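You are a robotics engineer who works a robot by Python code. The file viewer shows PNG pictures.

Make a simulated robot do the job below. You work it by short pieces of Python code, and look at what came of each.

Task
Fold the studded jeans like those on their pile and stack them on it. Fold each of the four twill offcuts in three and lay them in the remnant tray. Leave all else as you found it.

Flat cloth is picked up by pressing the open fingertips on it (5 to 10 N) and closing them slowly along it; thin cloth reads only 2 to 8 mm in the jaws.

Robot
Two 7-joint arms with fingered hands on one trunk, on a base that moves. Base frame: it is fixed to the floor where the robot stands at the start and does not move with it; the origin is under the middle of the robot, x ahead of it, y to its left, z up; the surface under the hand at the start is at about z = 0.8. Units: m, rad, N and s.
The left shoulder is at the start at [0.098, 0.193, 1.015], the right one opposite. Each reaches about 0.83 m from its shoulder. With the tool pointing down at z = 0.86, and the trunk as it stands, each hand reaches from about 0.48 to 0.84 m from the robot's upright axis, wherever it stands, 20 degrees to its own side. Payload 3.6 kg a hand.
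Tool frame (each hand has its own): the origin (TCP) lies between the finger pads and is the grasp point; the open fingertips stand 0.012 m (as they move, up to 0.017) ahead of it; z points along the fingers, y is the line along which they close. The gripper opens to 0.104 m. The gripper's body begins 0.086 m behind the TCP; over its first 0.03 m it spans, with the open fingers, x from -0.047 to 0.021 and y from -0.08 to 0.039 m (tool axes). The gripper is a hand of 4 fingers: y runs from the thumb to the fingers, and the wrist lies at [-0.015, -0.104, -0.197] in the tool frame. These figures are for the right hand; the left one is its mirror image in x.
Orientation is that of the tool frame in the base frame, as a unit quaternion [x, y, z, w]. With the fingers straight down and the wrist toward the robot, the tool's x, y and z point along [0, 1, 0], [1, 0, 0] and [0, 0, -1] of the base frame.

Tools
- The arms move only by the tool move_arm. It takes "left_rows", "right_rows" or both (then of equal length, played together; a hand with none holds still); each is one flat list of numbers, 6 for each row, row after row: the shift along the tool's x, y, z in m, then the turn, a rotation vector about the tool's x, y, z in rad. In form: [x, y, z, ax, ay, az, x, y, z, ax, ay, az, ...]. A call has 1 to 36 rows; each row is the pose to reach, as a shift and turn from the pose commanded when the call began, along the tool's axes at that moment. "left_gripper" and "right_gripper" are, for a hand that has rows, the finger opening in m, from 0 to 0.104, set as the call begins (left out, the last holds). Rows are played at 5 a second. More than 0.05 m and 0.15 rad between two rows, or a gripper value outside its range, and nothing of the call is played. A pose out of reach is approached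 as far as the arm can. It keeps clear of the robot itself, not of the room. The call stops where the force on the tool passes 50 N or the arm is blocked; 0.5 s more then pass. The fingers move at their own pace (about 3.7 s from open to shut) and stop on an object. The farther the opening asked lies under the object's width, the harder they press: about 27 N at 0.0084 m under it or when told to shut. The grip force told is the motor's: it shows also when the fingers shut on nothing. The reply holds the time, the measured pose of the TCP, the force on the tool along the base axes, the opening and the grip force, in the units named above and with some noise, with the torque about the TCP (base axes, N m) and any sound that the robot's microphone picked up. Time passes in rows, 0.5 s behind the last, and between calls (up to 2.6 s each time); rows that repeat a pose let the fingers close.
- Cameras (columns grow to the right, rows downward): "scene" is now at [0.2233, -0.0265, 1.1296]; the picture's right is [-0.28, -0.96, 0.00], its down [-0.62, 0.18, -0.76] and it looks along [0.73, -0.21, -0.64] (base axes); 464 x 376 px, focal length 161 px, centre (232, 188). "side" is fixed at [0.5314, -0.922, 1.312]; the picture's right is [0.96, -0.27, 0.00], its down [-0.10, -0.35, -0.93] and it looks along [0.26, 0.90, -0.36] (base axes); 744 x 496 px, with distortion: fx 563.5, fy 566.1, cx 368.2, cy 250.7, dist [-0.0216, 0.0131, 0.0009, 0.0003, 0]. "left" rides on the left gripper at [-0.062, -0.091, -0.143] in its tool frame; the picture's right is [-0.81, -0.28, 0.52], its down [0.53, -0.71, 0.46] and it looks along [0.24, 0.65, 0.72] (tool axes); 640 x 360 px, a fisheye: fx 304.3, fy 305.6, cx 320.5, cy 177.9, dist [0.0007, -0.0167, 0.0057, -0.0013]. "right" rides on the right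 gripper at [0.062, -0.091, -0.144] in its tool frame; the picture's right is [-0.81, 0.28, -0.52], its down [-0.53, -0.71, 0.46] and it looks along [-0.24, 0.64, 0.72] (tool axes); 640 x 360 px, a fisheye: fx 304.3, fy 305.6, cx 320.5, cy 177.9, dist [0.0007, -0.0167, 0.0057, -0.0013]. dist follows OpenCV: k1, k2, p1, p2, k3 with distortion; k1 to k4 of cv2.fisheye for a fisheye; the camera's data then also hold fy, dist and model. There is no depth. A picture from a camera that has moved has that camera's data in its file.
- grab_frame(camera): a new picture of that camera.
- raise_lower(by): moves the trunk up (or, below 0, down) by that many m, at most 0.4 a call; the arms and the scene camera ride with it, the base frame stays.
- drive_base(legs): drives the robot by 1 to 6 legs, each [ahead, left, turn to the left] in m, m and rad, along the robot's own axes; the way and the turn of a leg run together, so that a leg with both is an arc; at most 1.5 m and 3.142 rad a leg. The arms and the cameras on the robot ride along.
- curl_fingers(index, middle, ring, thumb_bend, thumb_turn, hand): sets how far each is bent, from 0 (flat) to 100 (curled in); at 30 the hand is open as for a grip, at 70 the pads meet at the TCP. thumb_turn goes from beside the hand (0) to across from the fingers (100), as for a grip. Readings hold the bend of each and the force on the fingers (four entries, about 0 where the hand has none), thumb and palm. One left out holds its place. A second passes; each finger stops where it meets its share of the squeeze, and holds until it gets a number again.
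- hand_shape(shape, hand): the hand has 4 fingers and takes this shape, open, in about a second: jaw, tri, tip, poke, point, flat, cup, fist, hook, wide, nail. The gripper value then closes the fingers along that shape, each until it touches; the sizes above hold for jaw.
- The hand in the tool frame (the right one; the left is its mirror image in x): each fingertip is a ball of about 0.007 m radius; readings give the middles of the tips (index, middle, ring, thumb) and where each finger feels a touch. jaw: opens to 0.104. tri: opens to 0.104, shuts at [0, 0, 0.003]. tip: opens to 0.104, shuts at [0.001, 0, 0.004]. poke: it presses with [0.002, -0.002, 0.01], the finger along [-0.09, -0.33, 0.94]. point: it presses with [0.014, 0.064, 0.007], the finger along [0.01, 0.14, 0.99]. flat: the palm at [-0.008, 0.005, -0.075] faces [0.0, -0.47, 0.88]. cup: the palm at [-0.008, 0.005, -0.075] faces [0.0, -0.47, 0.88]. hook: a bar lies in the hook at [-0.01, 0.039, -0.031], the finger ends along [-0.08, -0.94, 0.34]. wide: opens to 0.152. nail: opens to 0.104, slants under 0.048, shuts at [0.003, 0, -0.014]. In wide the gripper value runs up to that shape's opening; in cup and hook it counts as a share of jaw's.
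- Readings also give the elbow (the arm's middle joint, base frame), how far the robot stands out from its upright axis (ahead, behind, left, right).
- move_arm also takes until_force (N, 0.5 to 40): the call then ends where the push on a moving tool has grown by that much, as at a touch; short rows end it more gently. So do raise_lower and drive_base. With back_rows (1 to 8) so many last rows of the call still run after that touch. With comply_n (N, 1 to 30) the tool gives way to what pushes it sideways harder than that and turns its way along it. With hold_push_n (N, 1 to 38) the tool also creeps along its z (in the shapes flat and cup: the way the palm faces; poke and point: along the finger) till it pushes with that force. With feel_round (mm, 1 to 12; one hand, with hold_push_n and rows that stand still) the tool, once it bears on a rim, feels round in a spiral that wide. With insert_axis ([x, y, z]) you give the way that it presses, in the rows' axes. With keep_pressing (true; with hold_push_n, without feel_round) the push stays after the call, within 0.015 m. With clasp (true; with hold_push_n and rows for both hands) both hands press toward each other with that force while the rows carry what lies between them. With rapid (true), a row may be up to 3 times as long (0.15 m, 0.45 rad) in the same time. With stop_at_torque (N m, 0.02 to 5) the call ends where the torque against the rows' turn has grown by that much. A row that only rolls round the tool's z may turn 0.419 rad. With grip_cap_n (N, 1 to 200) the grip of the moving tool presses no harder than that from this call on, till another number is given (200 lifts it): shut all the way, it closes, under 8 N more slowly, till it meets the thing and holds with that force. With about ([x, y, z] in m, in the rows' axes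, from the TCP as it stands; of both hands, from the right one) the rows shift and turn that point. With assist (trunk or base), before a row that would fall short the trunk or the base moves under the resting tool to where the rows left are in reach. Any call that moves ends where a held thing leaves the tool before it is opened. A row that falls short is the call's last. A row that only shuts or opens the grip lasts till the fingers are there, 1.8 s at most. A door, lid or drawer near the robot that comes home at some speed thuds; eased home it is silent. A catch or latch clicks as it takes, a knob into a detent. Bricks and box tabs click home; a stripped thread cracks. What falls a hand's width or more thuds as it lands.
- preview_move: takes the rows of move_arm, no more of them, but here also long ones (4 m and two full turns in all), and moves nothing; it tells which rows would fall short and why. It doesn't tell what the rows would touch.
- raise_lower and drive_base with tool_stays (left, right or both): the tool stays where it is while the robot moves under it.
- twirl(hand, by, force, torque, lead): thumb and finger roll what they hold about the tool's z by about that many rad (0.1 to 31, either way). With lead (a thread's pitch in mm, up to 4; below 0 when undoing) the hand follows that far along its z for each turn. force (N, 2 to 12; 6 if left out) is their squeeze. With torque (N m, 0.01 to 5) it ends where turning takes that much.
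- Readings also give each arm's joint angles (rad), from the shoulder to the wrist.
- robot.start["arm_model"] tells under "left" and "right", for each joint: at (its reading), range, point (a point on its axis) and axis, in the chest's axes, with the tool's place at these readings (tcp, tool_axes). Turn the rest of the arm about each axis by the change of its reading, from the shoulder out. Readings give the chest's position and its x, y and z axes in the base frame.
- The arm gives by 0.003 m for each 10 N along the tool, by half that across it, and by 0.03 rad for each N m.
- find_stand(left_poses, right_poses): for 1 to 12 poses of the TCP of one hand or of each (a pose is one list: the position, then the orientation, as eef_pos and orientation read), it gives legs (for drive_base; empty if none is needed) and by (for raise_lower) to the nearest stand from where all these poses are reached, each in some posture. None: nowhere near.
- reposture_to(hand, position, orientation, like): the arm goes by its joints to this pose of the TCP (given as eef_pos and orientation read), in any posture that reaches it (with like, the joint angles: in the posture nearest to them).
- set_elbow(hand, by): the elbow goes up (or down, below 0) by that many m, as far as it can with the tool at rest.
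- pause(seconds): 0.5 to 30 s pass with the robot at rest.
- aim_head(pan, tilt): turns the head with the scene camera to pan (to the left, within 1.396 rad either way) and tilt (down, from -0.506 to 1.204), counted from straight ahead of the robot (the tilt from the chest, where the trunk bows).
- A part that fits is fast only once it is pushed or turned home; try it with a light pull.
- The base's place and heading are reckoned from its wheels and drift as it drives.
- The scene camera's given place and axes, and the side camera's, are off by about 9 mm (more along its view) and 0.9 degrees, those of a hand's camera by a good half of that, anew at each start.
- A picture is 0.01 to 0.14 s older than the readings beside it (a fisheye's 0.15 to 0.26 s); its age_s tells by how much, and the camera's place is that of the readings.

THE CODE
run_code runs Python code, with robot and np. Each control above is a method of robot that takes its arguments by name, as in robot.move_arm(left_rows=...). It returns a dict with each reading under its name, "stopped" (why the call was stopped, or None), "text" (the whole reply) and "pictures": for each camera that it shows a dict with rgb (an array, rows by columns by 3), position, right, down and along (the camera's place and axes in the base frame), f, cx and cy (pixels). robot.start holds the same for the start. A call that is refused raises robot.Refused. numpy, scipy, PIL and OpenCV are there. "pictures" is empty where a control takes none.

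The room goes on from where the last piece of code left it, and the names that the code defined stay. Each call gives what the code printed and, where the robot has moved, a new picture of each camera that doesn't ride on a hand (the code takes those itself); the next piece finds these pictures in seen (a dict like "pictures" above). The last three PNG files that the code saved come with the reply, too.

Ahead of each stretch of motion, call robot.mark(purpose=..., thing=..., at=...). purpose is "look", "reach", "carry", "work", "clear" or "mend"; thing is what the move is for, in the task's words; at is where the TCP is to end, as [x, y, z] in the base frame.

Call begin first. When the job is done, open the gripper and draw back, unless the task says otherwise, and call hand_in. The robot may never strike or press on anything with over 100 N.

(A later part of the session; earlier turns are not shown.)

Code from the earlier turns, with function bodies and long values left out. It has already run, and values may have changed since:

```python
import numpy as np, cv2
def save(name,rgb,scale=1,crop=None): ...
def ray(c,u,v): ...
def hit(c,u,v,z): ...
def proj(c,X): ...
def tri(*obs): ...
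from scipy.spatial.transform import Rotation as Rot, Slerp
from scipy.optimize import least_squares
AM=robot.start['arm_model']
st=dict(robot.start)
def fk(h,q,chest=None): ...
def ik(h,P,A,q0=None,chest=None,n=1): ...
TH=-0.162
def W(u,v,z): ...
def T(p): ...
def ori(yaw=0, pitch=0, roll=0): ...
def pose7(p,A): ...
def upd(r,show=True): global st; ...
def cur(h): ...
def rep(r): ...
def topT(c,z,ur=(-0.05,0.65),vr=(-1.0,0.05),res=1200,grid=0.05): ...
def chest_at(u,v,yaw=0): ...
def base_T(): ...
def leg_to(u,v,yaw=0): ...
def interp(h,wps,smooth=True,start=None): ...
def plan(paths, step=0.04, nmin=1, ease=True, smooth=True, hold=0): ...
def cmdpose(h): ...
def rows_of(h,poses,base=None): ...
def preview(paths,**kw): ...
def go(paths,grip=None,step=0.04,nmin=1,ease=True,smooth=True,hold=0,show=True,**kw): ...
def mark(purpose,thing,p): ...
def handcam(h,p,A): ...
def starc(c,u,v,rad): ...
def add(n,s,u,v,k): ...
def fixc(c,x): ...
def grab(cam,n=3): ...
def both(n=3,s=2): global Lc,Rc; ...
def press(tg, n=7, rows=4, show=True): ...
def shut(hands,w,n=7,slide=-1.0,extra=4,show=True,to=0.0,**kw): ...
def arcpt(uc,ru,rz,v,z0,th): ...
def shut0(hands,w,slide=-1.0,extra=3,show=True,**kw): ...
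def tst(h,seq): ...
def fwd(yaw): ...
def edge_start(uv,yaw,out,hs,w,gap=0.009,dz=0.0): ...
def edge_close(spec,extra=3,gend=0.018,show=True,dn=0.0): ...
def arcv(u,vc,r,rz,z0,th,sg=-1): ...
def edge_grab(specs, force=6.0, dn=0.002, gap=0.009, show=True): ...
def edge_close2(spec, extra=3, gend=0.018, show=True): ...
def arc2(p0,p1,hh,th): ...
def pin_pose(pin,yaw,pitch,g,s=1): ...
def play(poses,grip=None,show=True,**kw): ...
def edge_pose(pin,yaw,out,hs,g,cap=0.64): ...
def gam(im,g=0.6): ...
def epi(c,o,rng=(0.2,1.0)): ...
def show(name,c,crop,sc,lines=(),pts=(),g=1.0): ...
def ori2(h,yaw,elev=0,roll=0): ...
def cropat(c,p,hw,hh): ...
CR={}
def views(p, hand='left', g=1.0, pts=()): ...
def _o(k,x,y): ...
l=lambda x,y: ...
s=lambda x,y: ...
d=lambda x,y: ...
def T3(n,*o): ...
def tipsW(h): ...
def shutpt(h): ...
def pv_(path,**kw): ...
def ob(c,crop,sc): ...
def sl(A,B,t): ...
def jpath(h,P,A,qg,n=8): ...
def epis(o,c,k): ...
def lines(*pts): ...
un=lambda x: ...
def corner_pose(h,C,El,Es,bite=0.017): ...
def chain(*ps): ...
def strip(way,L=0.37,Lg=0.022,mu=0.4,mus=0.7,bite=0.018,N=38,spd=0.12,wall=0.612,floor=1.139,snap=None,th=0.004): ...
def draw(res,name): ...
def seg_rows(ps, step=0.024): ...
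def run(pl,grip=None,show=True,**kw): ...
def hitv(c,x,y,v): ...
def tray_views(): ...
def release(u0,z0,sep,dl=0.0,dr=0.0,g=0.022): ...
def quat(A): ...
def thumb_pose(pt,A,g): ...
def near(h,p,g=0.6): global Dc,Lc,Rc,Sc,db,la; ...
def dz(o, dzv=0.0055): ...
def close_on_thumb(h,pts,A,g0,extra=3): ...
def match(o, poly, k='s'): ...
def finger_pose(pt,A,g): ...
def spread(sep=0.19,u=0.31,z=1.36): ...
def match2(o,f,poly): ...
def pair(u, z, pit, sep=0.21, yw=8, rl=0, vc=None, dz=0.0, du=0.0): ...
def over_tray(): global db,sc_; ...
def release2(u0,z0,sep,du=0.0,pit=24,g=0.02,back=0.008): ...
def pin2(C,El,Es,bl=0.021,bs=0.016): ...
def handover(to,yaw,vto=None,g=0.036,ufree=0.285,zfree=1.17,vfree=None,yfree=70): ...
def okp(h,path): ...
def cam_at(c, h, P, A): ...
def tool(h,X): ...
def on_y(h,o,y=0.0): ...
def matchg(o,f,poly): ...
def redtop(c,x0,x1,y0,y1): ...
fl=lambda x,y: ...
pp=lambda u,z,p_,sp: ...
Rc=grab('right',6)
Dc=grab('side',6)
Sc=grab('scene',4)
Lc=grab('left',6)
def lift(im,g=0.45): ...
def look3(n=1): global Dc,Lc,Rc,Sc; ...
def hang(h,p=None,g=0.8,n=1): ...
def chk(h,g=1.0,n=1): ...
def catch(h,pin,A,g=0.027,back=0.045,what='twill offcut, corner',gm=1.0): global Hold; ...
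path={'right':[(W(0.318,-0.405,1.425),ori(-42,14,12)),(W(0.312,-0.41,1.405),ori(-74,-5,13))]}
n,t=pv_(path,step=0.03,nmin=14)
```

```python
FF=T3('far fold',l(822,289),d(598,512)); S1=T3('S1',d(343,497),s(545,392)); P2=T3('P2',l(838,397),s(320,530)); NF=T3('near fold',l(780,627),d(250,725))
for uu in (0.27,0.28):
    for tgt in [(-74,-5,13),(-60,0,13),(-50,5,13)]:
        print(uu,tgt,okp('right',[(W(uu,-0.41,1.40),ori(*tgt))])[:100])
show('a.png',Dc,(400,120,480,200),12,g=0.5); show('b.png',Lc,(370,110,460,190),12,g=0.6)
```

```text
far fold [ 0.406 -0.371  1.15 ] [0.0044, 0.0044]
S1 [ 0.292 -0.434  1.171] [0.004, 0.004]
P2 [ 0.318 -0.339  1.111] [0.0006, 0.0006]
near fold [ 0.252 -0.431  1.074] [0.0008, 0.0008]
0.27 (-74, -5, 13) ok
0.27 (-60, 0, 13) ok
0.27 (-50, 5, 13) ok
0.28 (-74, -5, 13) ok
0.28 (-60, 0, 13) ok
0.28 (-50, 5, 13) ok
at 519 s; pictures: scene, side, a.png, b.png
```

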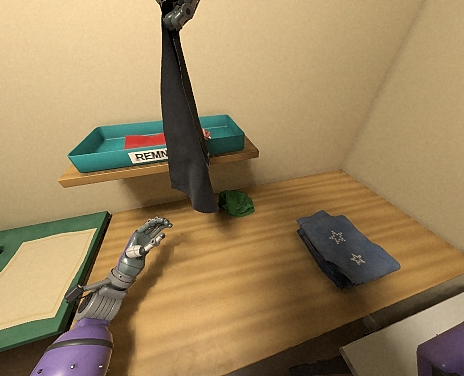

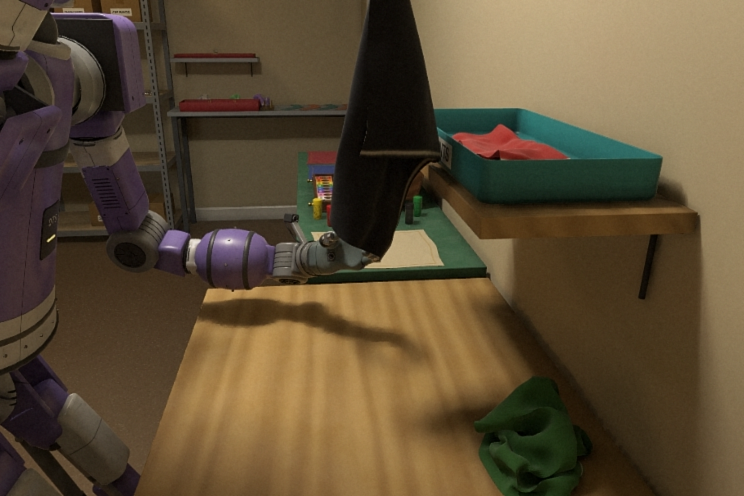

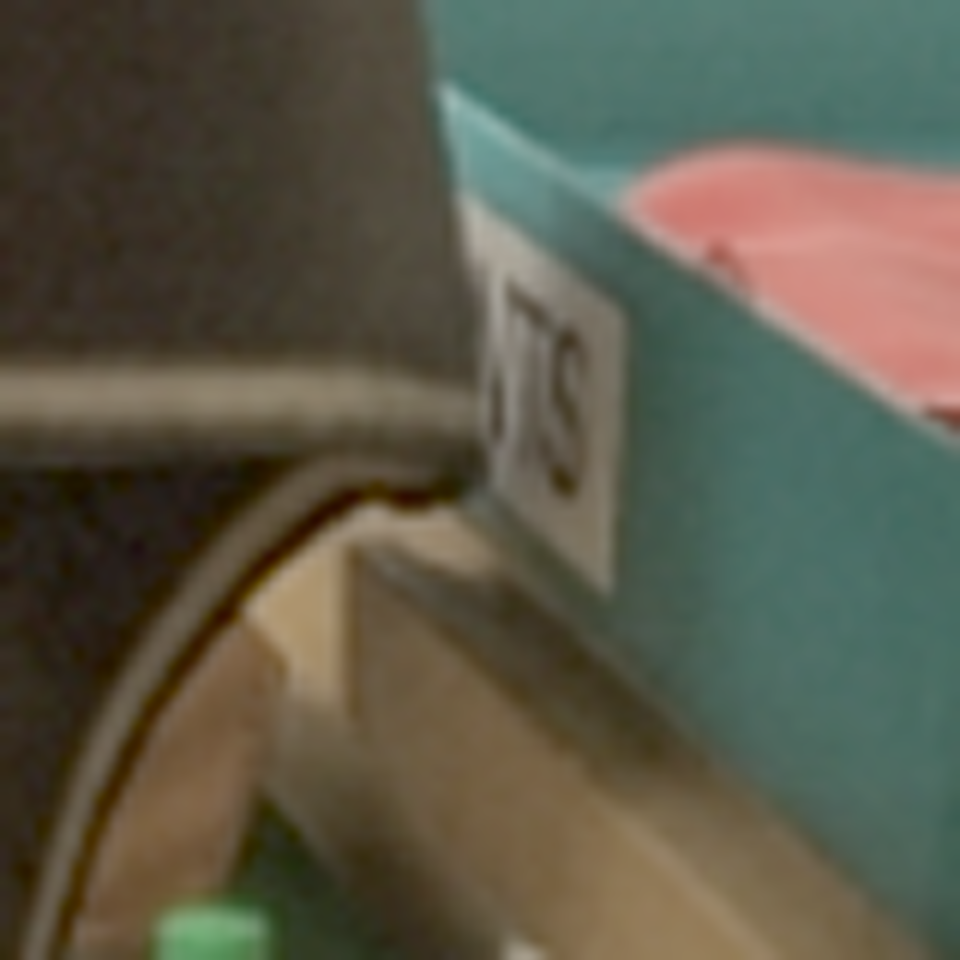

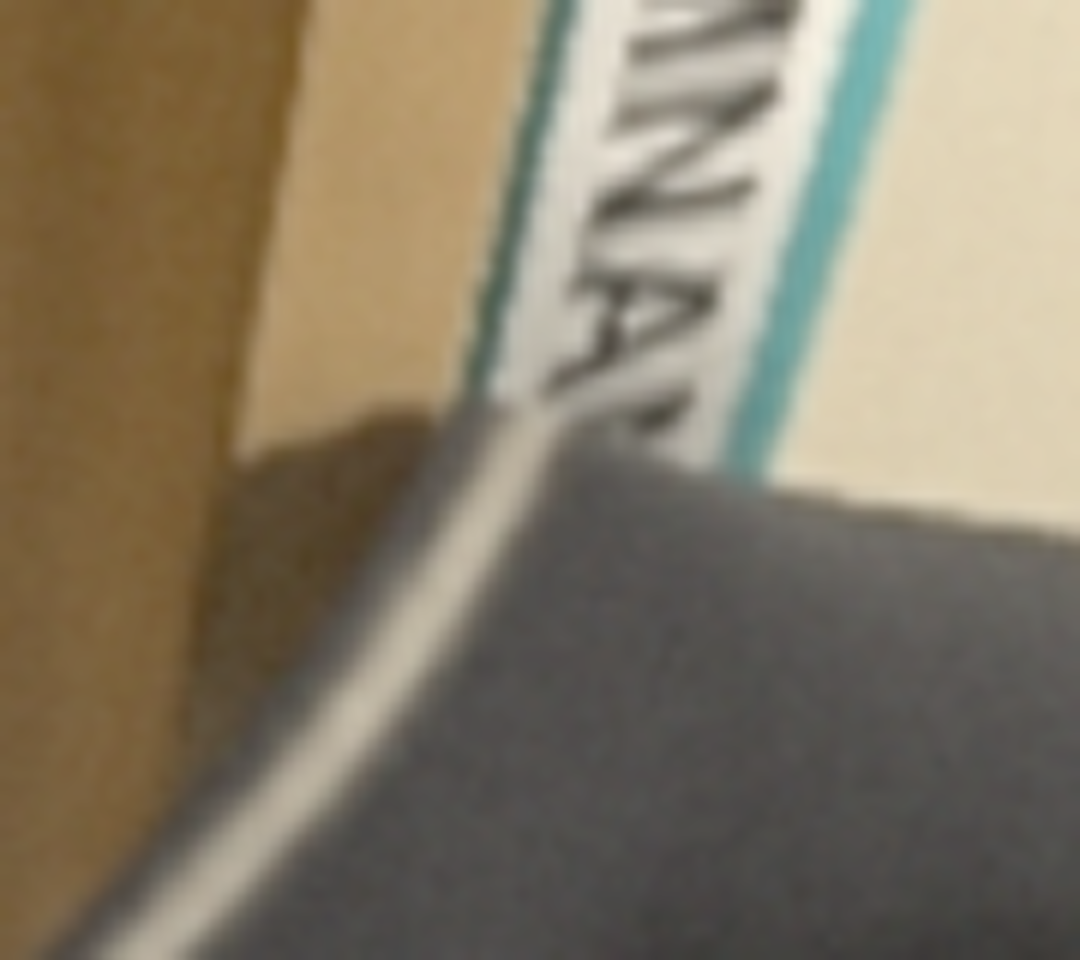

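```python
path={'right':[(W(0.272,-0.41,1.405),ori(-68,-3,13))]}
mark('work','twill offcut (black), turn its corner to the left hand',path['right'][-1][0]); go(path,step=0.012)
```

```text
t 520.5 stopped: None
  left uvz [ 0.285 -0.291  1.015] F [-4.7, 4.8, 5.8] w 0.0326 g 0.0 q [0.35, 0.29, -0.15, 1.55, 2.47, -0.87, -0.13] elb [-0.1  -0.09  0.95]
  right uvz [ 0.271 -0.409  1.405] F [-0.3, -0.1, -0.5] w 0.0 g 26.8 q [2.93, 0.16, -1.83, 1.29, 1.92, -2.0, 2.17] elb [ 0.04 -0.58  1.51]
   ["right joints allow a turn about the tool's z of: [0.0, -3.491]"]
  err right [-0.0005  0.0005 -0.0003] 0.005
at 521 s; pictures: scene, side
```

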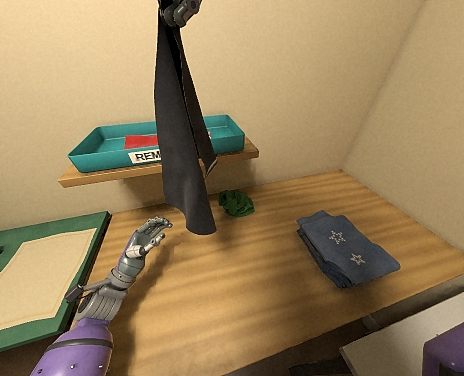

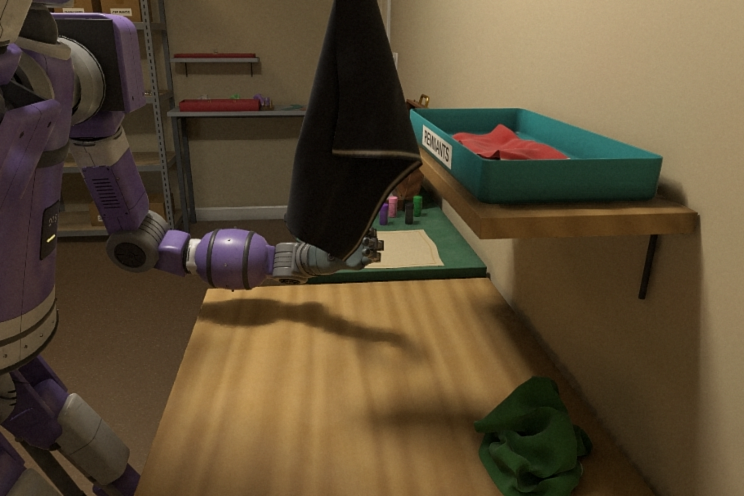

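```python
hang('right',p=W(0.28,-0.38,1.11),g=0.5,n=2)
```

```text
at 523 s; pictures: a.png, b.png, c.png
```

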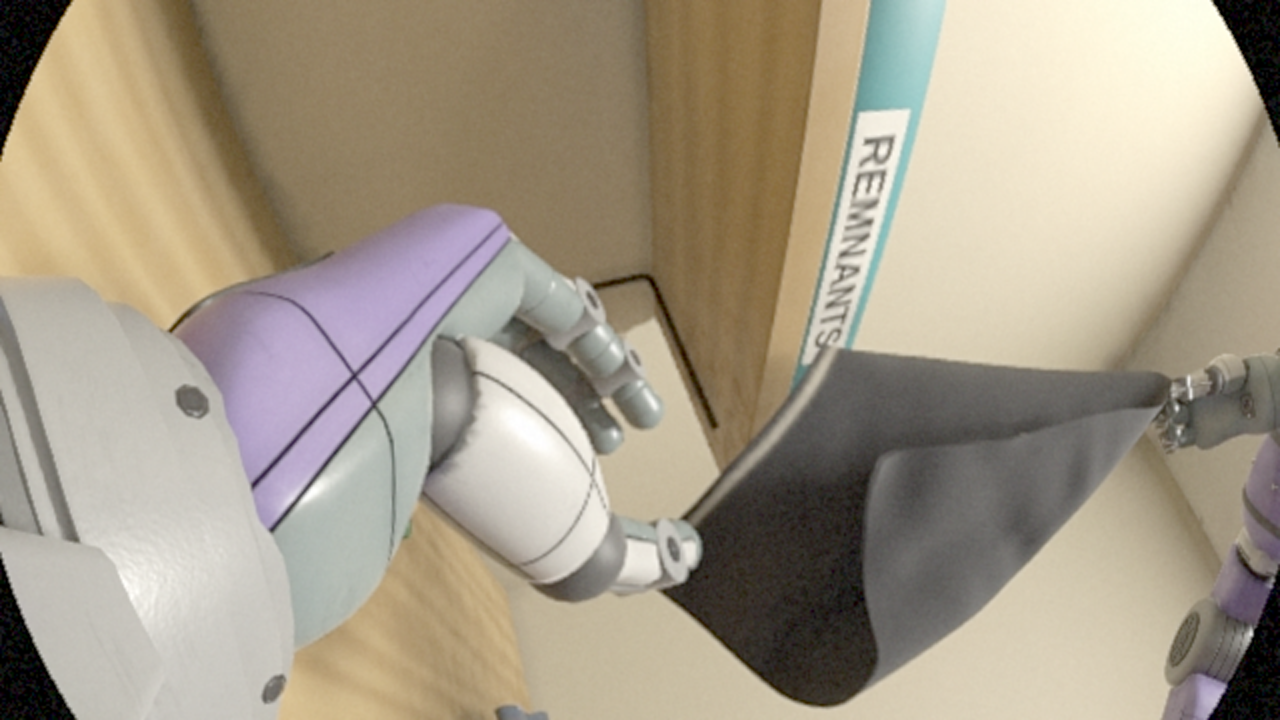

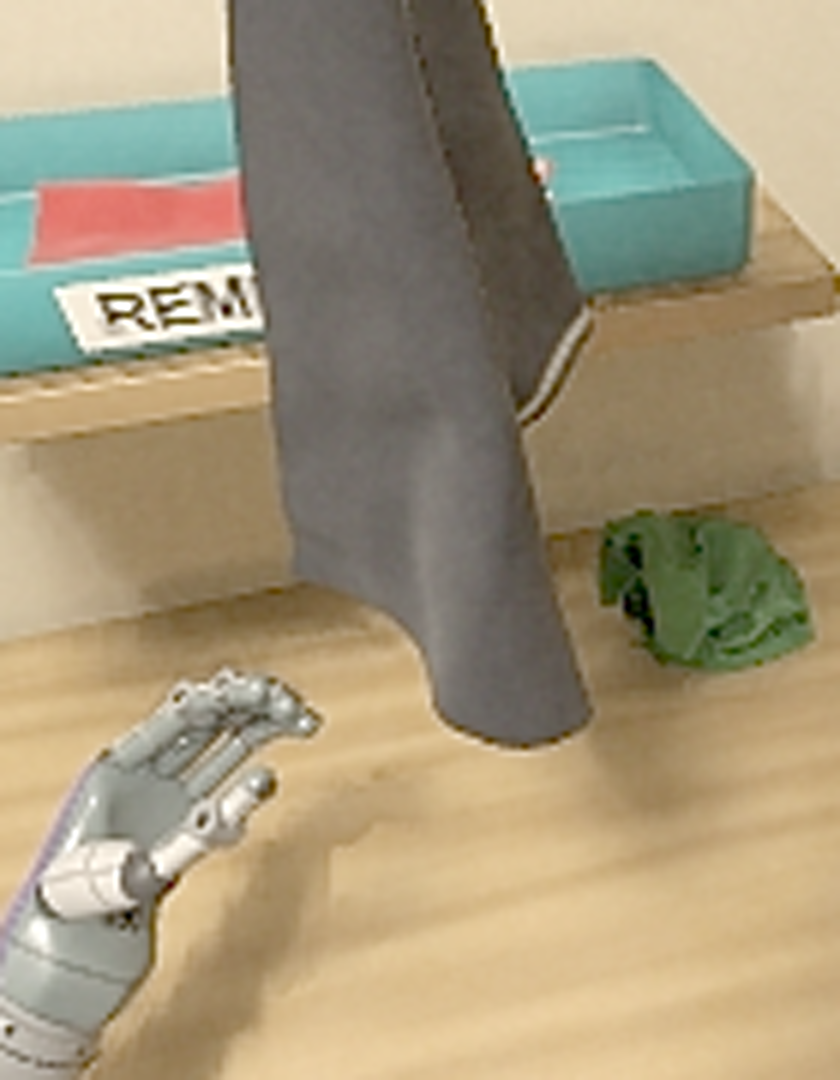

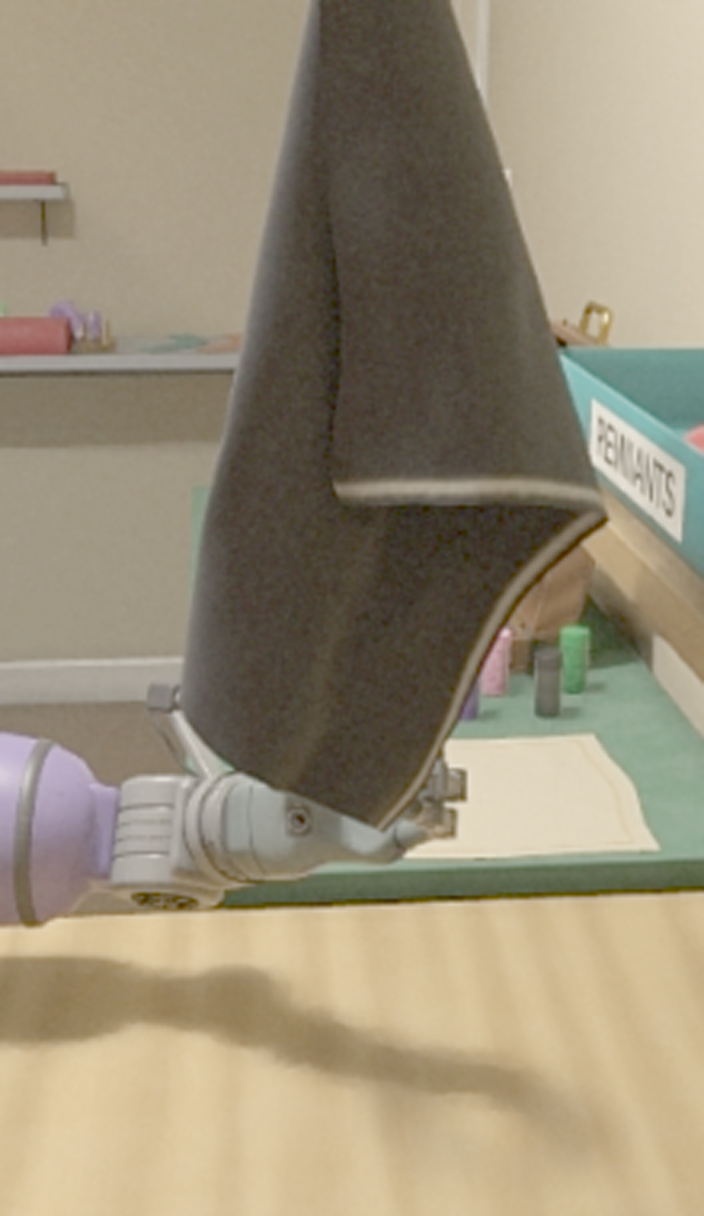

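```python
AL0=cur('left')[1]; AL1=ori2('left',-85,-8,0)
path={'right':[(W(0.28,-0.41,1.405),ori(-44,0,12)),(W(0.29,-0.41,1.405),ori(-18,3,11)),(W(0.298,-0.41,1.405),ori(8,6,10))],
      'left':[(W(0.285,-0.255,1.11),sl(AL0,AL1,0.35)),(W(0.288,-0.265,1.235),sl(AL0,AL1,0.7)),(W(0.292,-0.335,1.33),AL1)]}
n,t=pv_(path,step=0.035); print(n,t)
if 'every row' in t:
    mark('mend','twill offcut (black), hold for a regrip',path['left'][-1][0]); go(path,step=0.035,grip={'left':0.055})
```

```text
13 every row is in reach
t 529.0 stopped: None
  left uvz [ 0.293 -0.335  1.33 ] F [-3.0, 4.1, 3.5] w 0.0541 g 0.0 q [2.96, 0.96, -2.45, 2.24, 2.76, 0.19, 0.78] elb [-0.01  0.07  1.4 ]
  right uvz [ 0.299 -0.41   1.405] F [0.0, 0.3, -0.2] w 0.0 g 27.4 q [2.63, 0.56, -1.41, 1.57, 1.67, -1.52, 1.02] elb [ 0.08 -0.7   1.44]
   ["left joints allow a turn about the tool's z of: [6.283, 0.0]", "right joints allow a turn about the tool's z of: [1.396, -1.92]"]
  err right [ 0.0011  0.0002 -0.0002] 0.002
  err left [ 0.0006  0.0003 -0.0004] 0.004
at 529 s; pictures: scene, side
```

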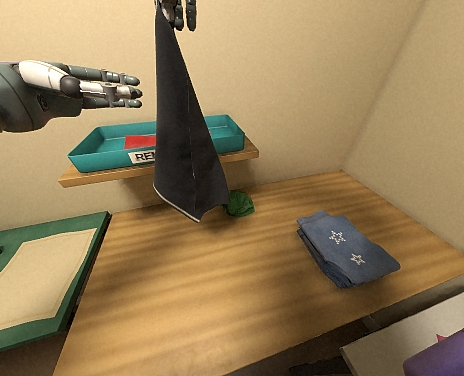

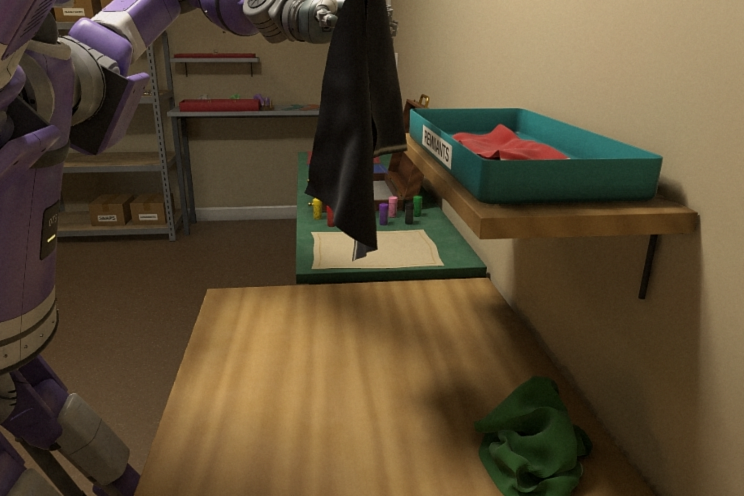

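```python
hang('right',p=W(0.3,-0.39,1.2),g=0.5,n=2)
cr=(110,0,270,240); CR['s']=(Sc,cr,5); show('b.png',Sc,cr,5,g=0.5)
```

```text
at 531 s; pictures: a.png, c.png, b.png
```

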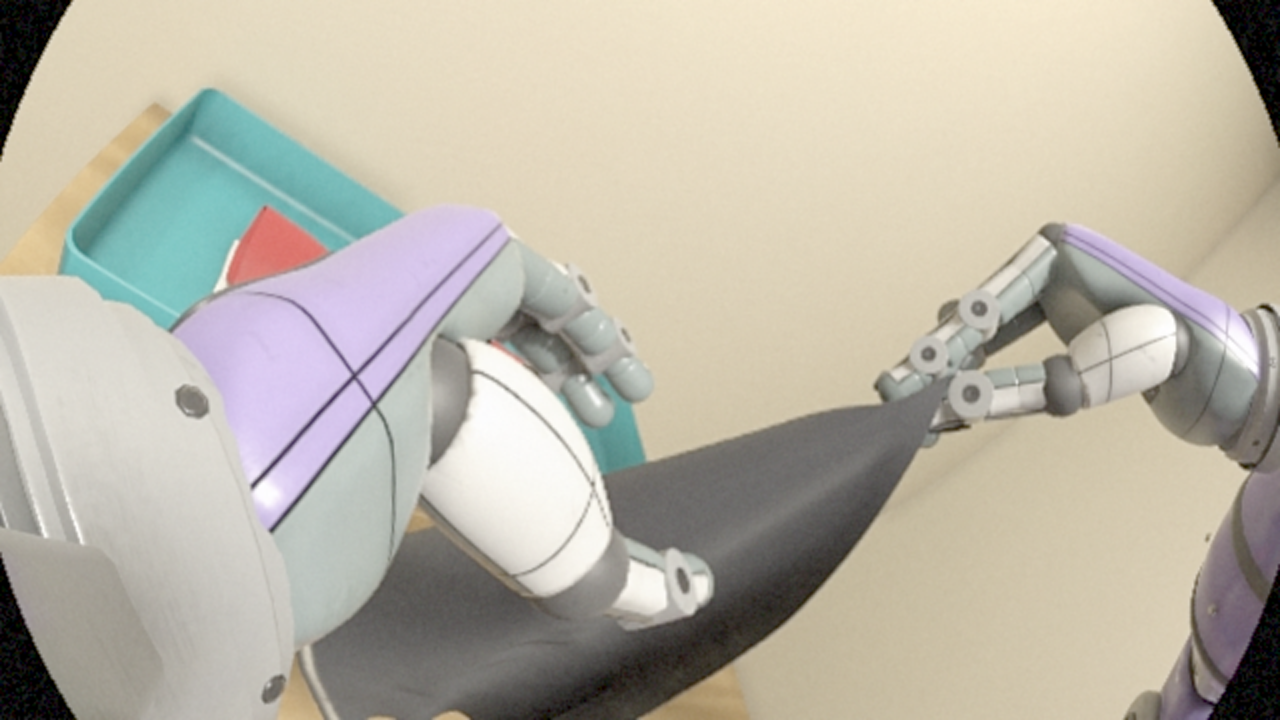

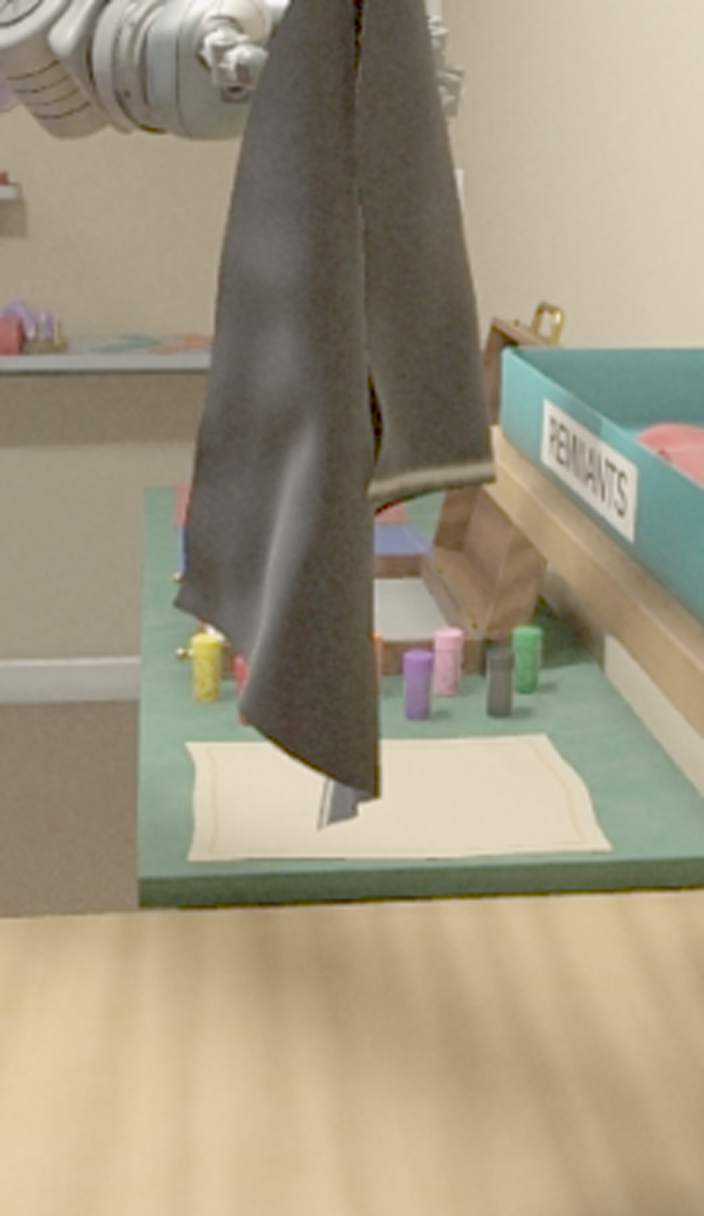

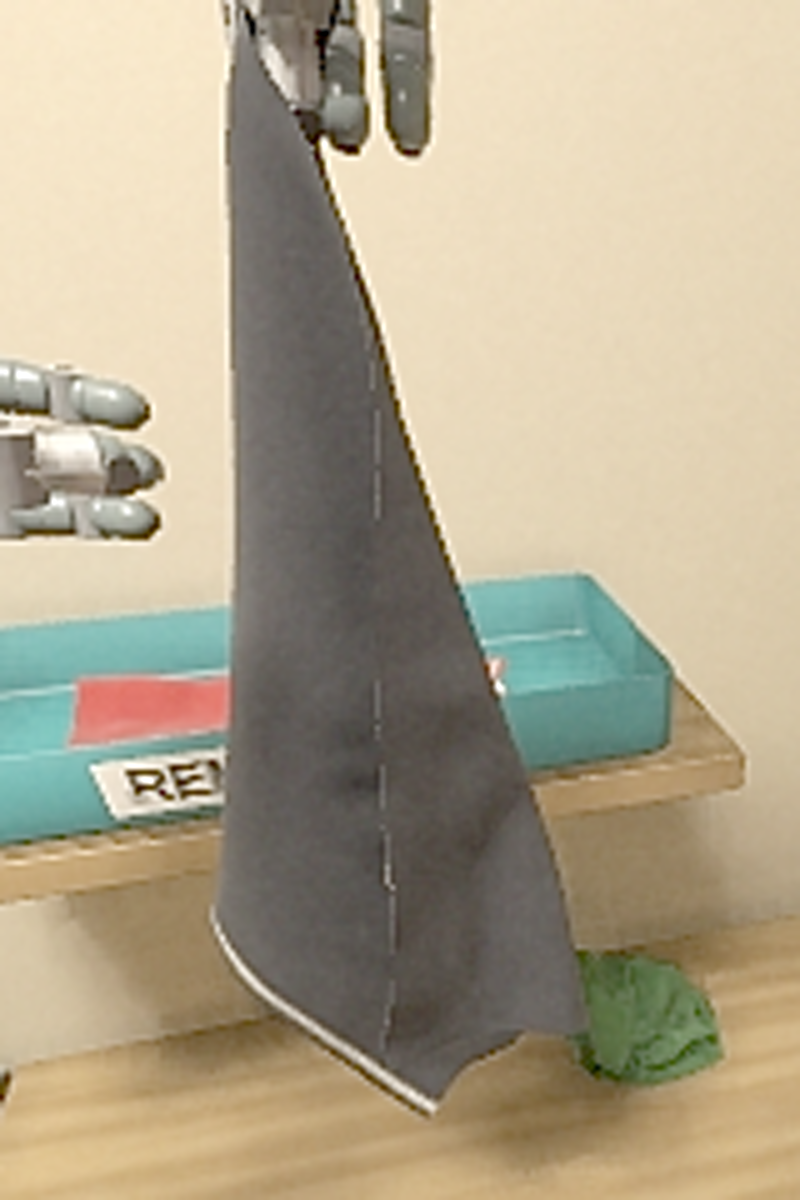

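```python
def swivel(h,P,A,q0,zs):
    rg=np.array(AM[h]['range']); q=np.array(q0,float); out=[]
    for z in zs:
        qs=q.copy()
        def f(x):
            p,a,pts=fk(h,x); return np.r_[p-P,0.2*Rot.from_matrix(A.T@a).as_rotvec(),0.3*(pts[3][2]-z),0.0005*(x-qs)]
        s_=least_squares(f,qs); q=s_.x; out.append(q); print(round(z,2),q.round(2),round(np.linalg.norm(s_.fun[:7]),4),'OUT' if ((q<rg[:,0])|(q>rg[:,1])).any() else '')
    return out
p,A=cur('left'); q0=st['left_joint angles']; print(fk('left',q0)[2][3])
o=swivel('left',p,A,q0,np.arange(1.39,1.04,-0.03))
print(ik('left',p,A,q0=[0.9,0.5,0,2.3,1.3,-1.2,1.2]))
```

```text
[0.49903212 0.30112463 1.4038202 ]
1.39 [ 2.9   1.   -2.37  2.24  3.03  0.17  0.48] 0.0 OUT
1.36 [ 2.73  1.08 -2.16  2.24  3.62  0.2  -0.17] 0.0 OUT
1.33 [ 2.52  1.13 -1.91  2.24  3.96  0.27 -0.57] 0.0 OUT
1.3 [ 2.27  1.15 -1.62  2.24  4.14  0.36 -0.8 ] 0.0 OUT
1.27 [ 2.01  1.14 -1.33  2.24  4.22  0.46 -0.94] 0.0 OUT
1.24 [ 1.78  1.09 -1.06  2.24  4.27  0.56 -1.05] 0.0 OUT
1.21 [ 1.59  1.03 -0.83  2.24  4.29  0.67 -1.14] 0.0 OUT
1.18 [ 1.45  0.94 -0.64  2.24  4.3   0.79 -1.21] 0.0 OUT
1.15 [ 1.34  0.83 -0.48  2.24  4.29  0.91 -1.29] 0.0 OUT
1.12 [ 1.26  0.7  -0.34  2.24  4.27  1.06 -1.37] 0.0 OUT
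1.09 [ 1.2   0.52 -0.2   2.24  4.23  1.23 -1.46] 0.0 OUT
1.06 [ 1.16  0.18  0.    2.24  4.12  1.54 -1.65] 0.0 OUT
(array([ 1.17680592,  0.39064347, -0.11767604,  2.23930429,  1.05458547,
       -1.35520106,  1.6108647 ]), np.float64(5.820972193686626e-06))
at 531 s; pictures: none, as the robot has not moved
```

```python
p,A=cur('left'); q0=np.array(st['left_joint angles'])
for qg in ([1.34,0.83,-0.48,2.24,1.15,-0.91,1.85],[1.2,0.5,-0.2,2.24,1.1,-1.23,1.68]):
  for o in [(-85,-8,0),(-85,-25,0)]:
    A1=ori2('left',*o); P1=W(0.293,-0.335,1.335)
    q1,e=ik('left',P1,A1,q0=qg); print(o,q1.round(2),round(e,5))
    print([T(fk('left',q0+(q1-q0)*t)[0]).round(3).tolist() for t in np.linspace(0,1,7)])
```

```text
(-85, -8, 0) [ 1.36  0.82 -0.48  2.23  1.16 -0.92  1.85] 0.0
[[0.293, -0.335, 1.33], [0.234, -0.401, 1.317], [0.187, -0.435, 1.309], [0.169, -0.445, 1.309], [0.183, -0.436, 1.316], [0.228, -0.404, 1.328], [0.293, -0.335, 1.335]]
(-85, -25, 0) [ 1.61  0.79 -0.58  2.14  1.28 -1.21  1.72] 0.0
[[0.293, -0.335, 1.33], [0.233, -0.399, 1.319], [0.188, -0.429, 1.308], [0.172, -0.437, 1.303], [0.189, -0.428, 1.308], [0.233, -0.398, 1.322], [0.293, -0.335, 1.335]]
(-85, -8, 0) [ 1.22  0.51 -0.2   2.23  1.09 -1.24  1.68] 0.0
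[[0.293, -0.335, 1.33], [0.213, -0.422, 1.307], [0.146, -0.464, 1.293], [0.117, -0.478, 1.296], [0.136, -0.472, 1.318], [0.202, -0.432, 1.342], [0.293, -0.335, 1.335]]
(-85, -25, 0) [ 1.46  0.55 -0.32  2.14  1.17 -1.48  1.62] 0.0
[[0.293, -0.335, 1.33], [0.216, -0.415, 1.31], [0.157, -0.452, 1.293], [0.136, -0.462, 1.29], [0.158, -0.454, 1.306], [0.216, -0.419, 1.33], [0.293, -0.335, 1.335]]
at 531 s; pictures: none, as the robot has not moved
```

```python
def o2(h,A):
    Rt=Rot.from_euler('z',-TH).as_matrix(); z=Rt@A[:,2]; yw=np.degrees(np.arctan2(z[1],z[0])); el=np.degrees(np.arcsin(z[2]))
    r=Rot.from_matrix(ori2(h,yw,el,0).T@A).as_rotvec()[2]*(1 if h=='left' else -1); return np.round([yw,el,np.degrees(r)])
for q6 in (0.19,0,-0.2,-0.4):
    q=q0.copy(); q[5]=q6; P_,A_,_=fk('left',q); print(q6,T(P_).round(3),o2('left',A_))
for o in [(-85,-35,0),(-95,-35,0),(-100,-30,0),(-105,-20,0)]:
    A1=ori2('left',*o); P1=W(0.293,-0.345,1.335); q=q0.copy()
    for t in np.linspace(0.1,1,10): q,e=ik('left',p+(P1-p)*t,sl(A,A1,t),q0=q)
    print(o,q.round(2),round(e,4),okp('left',[(P1,A1)])[:80])
```

```text
0.19 [ 0.293 -0.335  1.33 ] [-85.  -8.  -0.]
0 [ 0.266 -0.345  1.3  ] [-93. -14.  -6.]
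-0.2 [ 0.234 -0.35   1.27 ] [-103.  -19.  -14.]
-0.4 [ 0.198 -0.347  1.245] [-113.  -22.  -22.]
(-85, -35, 0) [ 2.93  0.88 -2.13  2.08  1.73 -0.52  1.73] 0.0 left hand would fall short: row 2, 3, 4, 5, 6 (row 2: joint 1, 5 at its end (1 i
(-95, -35, 0) [ 2.81  0.9  -2.05  1.97  2.1  -0.52  1.23] 0.0 left hand would fall short: row 2, 3, 4, 5, 6 (row 2: joint 1, 5 at its end (1 i
(-100, -30, 0) [ 2.94  0.85 -2.3   1.93  2.73 -0.39  0.63] 0.0 ok
(-105, -20, 0) [ 2.62  0.97 -2.01  1.9   2.76 -0.43  0.54] 0.0 ok
at 531 s; pictures: scene, side
```

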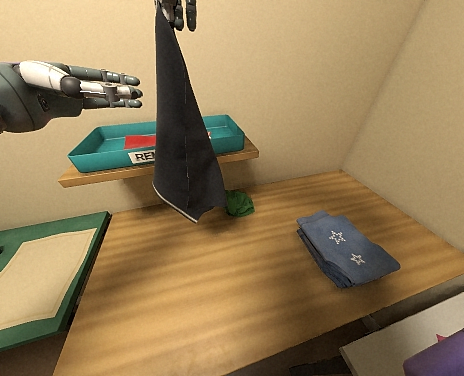

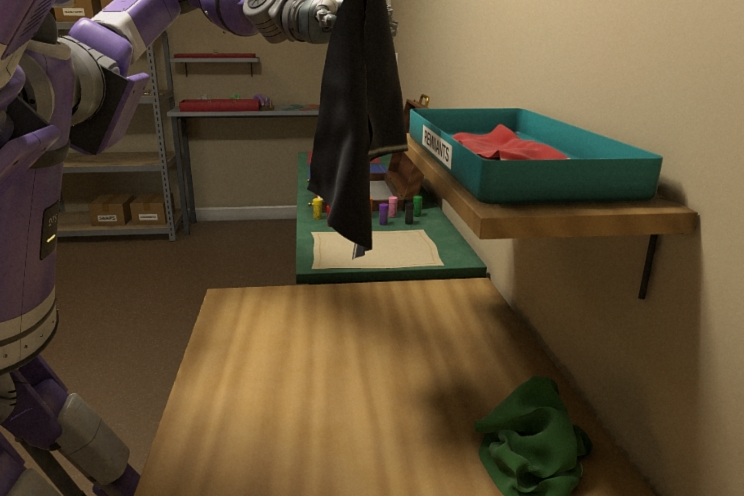

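```python
A1=ori2('left',-103,-22,-10)
path={'left':[(W(0.31,-0.345,1.35),A1)]}
n,t=pv_(path,step=0.02); print(n,t)
if 'every row' in t:
    mark('mend','twill offcut (black), hold for a regrip',W(0.303,-0.41,1.345)); go(path,step=0.02,grip={'left':0.07})
    if st['left_joint angles'][5]<-0.15: r=upd(robot.set_elbow(hand='left',by=-0.22))
look3(2); cr=(110,0,270,140); CR['s']=(Sc,cr,7); show('b.png',Sc,cr,7,g=0.5); CR['l']=(Lc,(0,0,640,360),2); show('a.png',Lc,(0,0,640,360),2,g=0.5)
cr=(280,0,460,100); CR['d']=(Dc,cr,6); show('c.png',Dc,cr,6,g=0.45)
```

```text
7 every row is in reach
t 532.5 stopped: None
  left uvz [ 0.31  -0.345  1.35 ] F [-2.3, 3.0, 3.0] w 0.0682 g 0.1 q [2.71, 0.88, -2.05, 1.8, 2.62, -0.54, 0.87] elb [0.03 0.05 1.4 ]
  right uvz [ 0.299 -0.41   1.405] F [0.6, 0.1, -0.3] w 0.0 g 27.0 q [2.63, 0.56, -1.41, 1.57, 1.67, -1.52, 1.03] elb [ 0.08 -0.7   1.44]
   ["left joints allow a turn about the tool's z of: [2.618, -1.92]"]
  err left [-0.0002 -0.     -0.0001] 0.007
t 535.0 stopped: None
  left uvz [ 0.31  -0.345  1.351] F [-2.0, 2.6, 2.9] w 0.0682 g 0.1 q [1.58, 0.51, -0.38, 1.8, 1.49, -1.45, 1.41] elb [ 0.14 -0.03  1.18]
  right uvz [ 0.298 -0.41   1.406] F [0.4, -0.1, -0.2] w 0.0 g 27.0 q [2.64, 0.55, -1.4, 1.57, 1.67, -1.53, 1.02] elb [ 0.08 -0.7   1.44]
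at 535 s; pictures: scene, side, b.png, a.png, c.png
```

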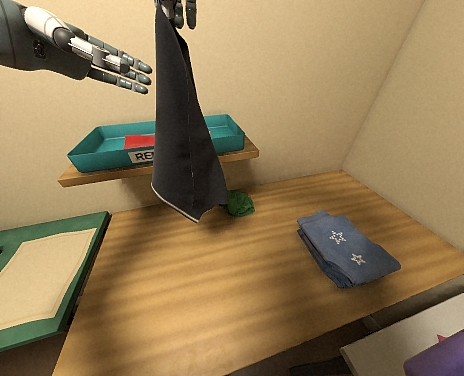

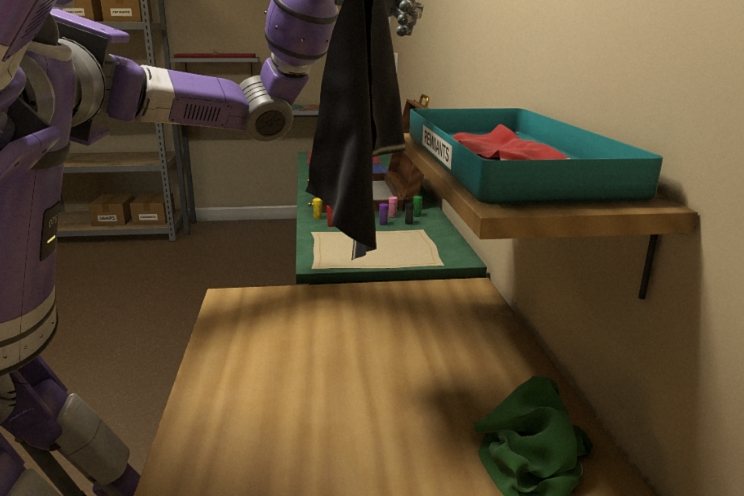

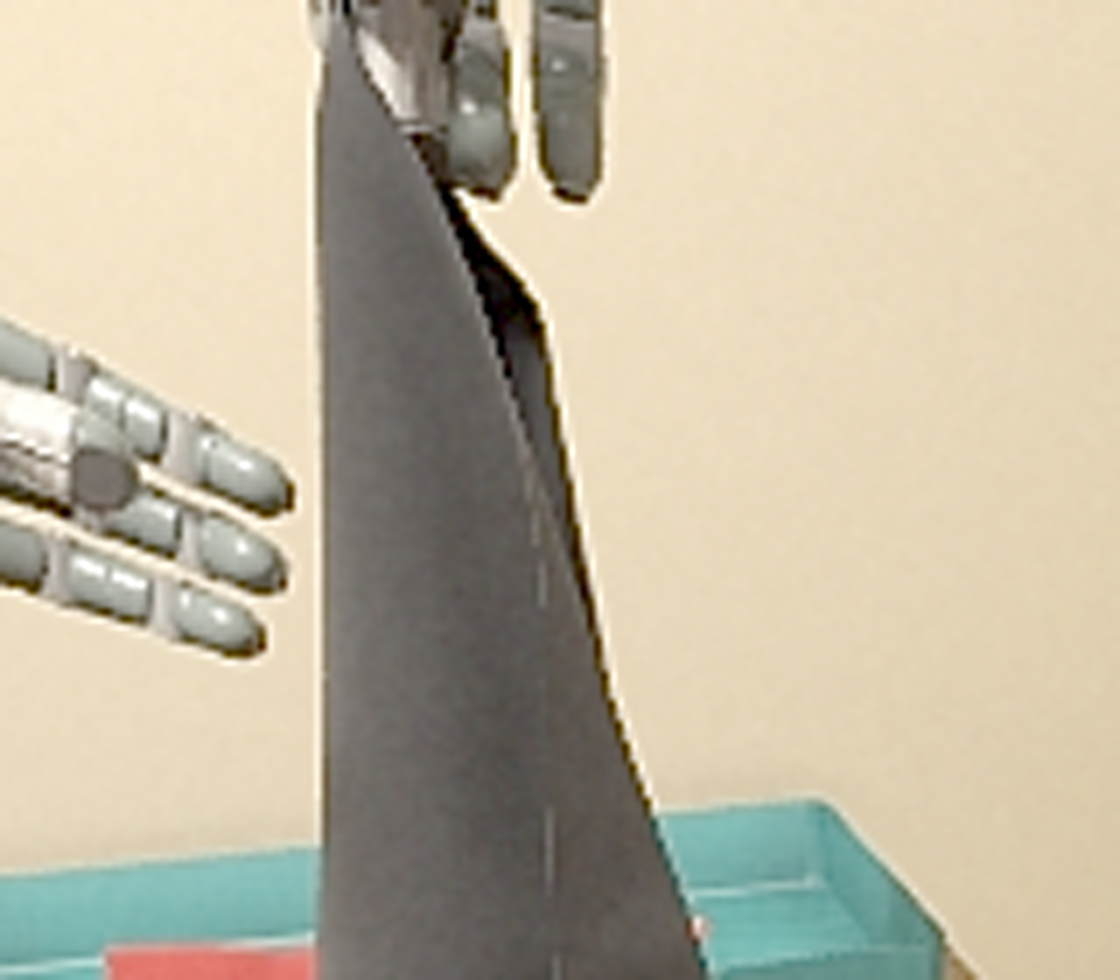

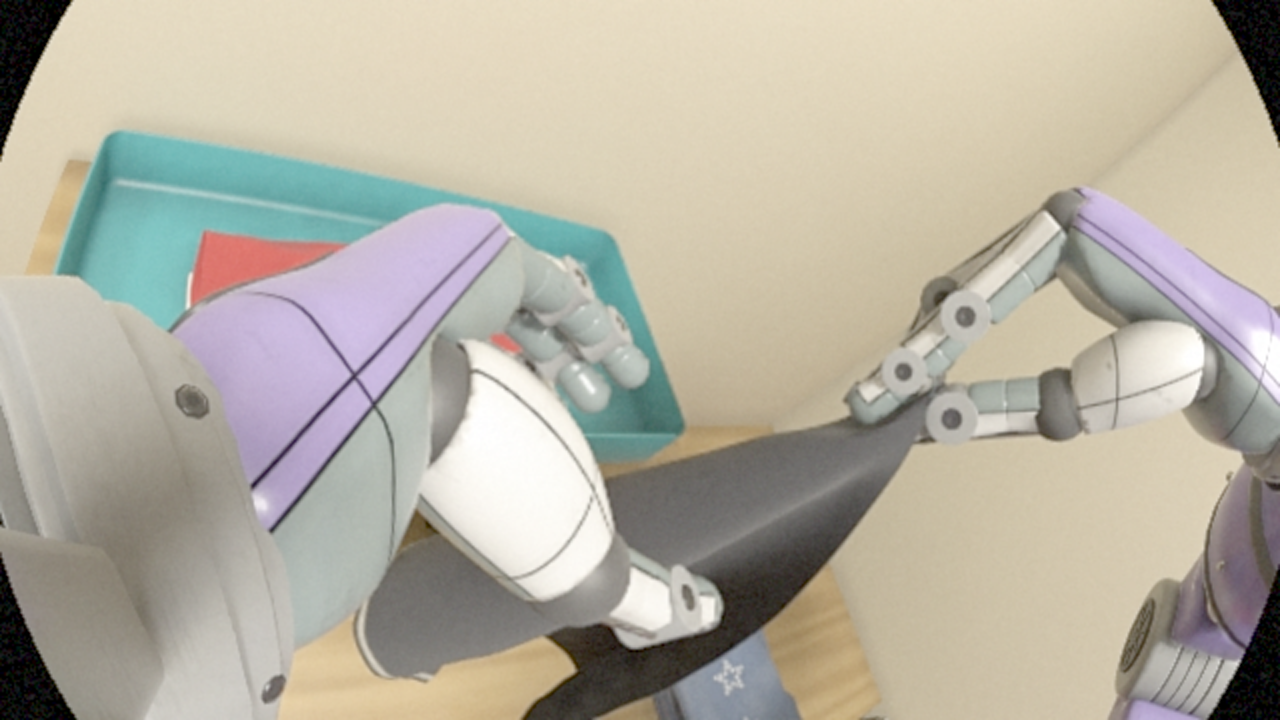

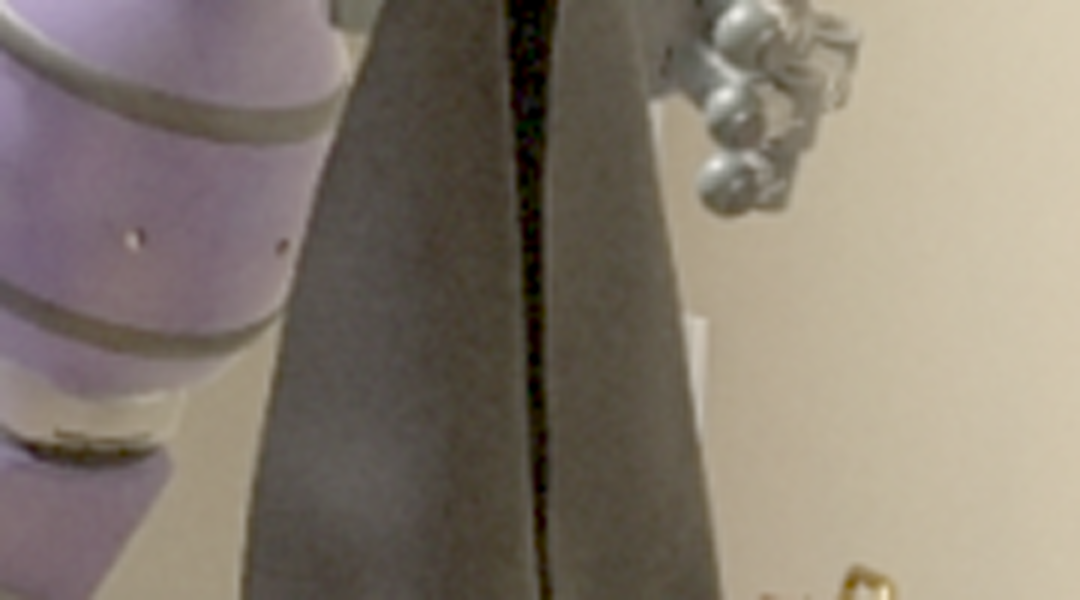

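```python
print(T(hitv(*d(380,20),-0.41)).round(3),T(hitv(*d(635,20),-0.41)).round(3))
A1=ori2('left',-96,-22,-3); tg=W(0.299,-0.408,1.342)
path={'left':[(W(0.303,-0.375,1.349),A1),(tg,A1)]}
n,t=pv_(path,step=0.02); print(n,t)
mark('mend','twill offcut (black), hold for a regrip',tg); go(path,step=0.02,show=False)
r=run({'left':[(tg,A1)]*13},grip={'left':0.0}); print(st['left_fingertips'])
look3(2); show('b.png',Sc,(110,0,270,240),5,g=0.5); show('a.png',Lc,(0,0,640,360),2,g=0.5); show('c.png',Rc,(0,0,640,360),2,g=0.5)
```

```text
[ 0.273 -0.41   1.343] [ 0.324 -0.41   1.343]
5 every row is in reach
t 539.8 stopped: None
  left uvz [ 0.3   -0.407  1.342] F [-2.2, 3.1, 3.2] w 0.0 g 14.5 q [1.56, 0.44, -0.48, 1.98, 1.22, -1.34, 1.59] elb [ 0.15 -0.06  1.17]
  right uvz [ 0.299 -0.41   1.405] F [0.1, 0.2, -0.8] w 0.0 g 27.0 q [2.64, 0.55, -1.4, 1.57, 1.67, -1.53, 1.02] elb [ 0.08 -0.7   1.44]
   ['left_mean force: [-2.31, 2.93, 2.76]', 'right_mean force: [0.23, 0.25, -0.32]', "left joints allow a turn about the tool's z of: [3.665, -2.443]"]
[[-0.0052, 0.0051, 0.0047], [0.0117, 0.0028, 0.006], [0.0275, -0.0007, -0.0001], [-0.0002, -0.0089, 0.0049]]
at 540 s; pictures: scene, side, b.png, a.png, c.png
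```

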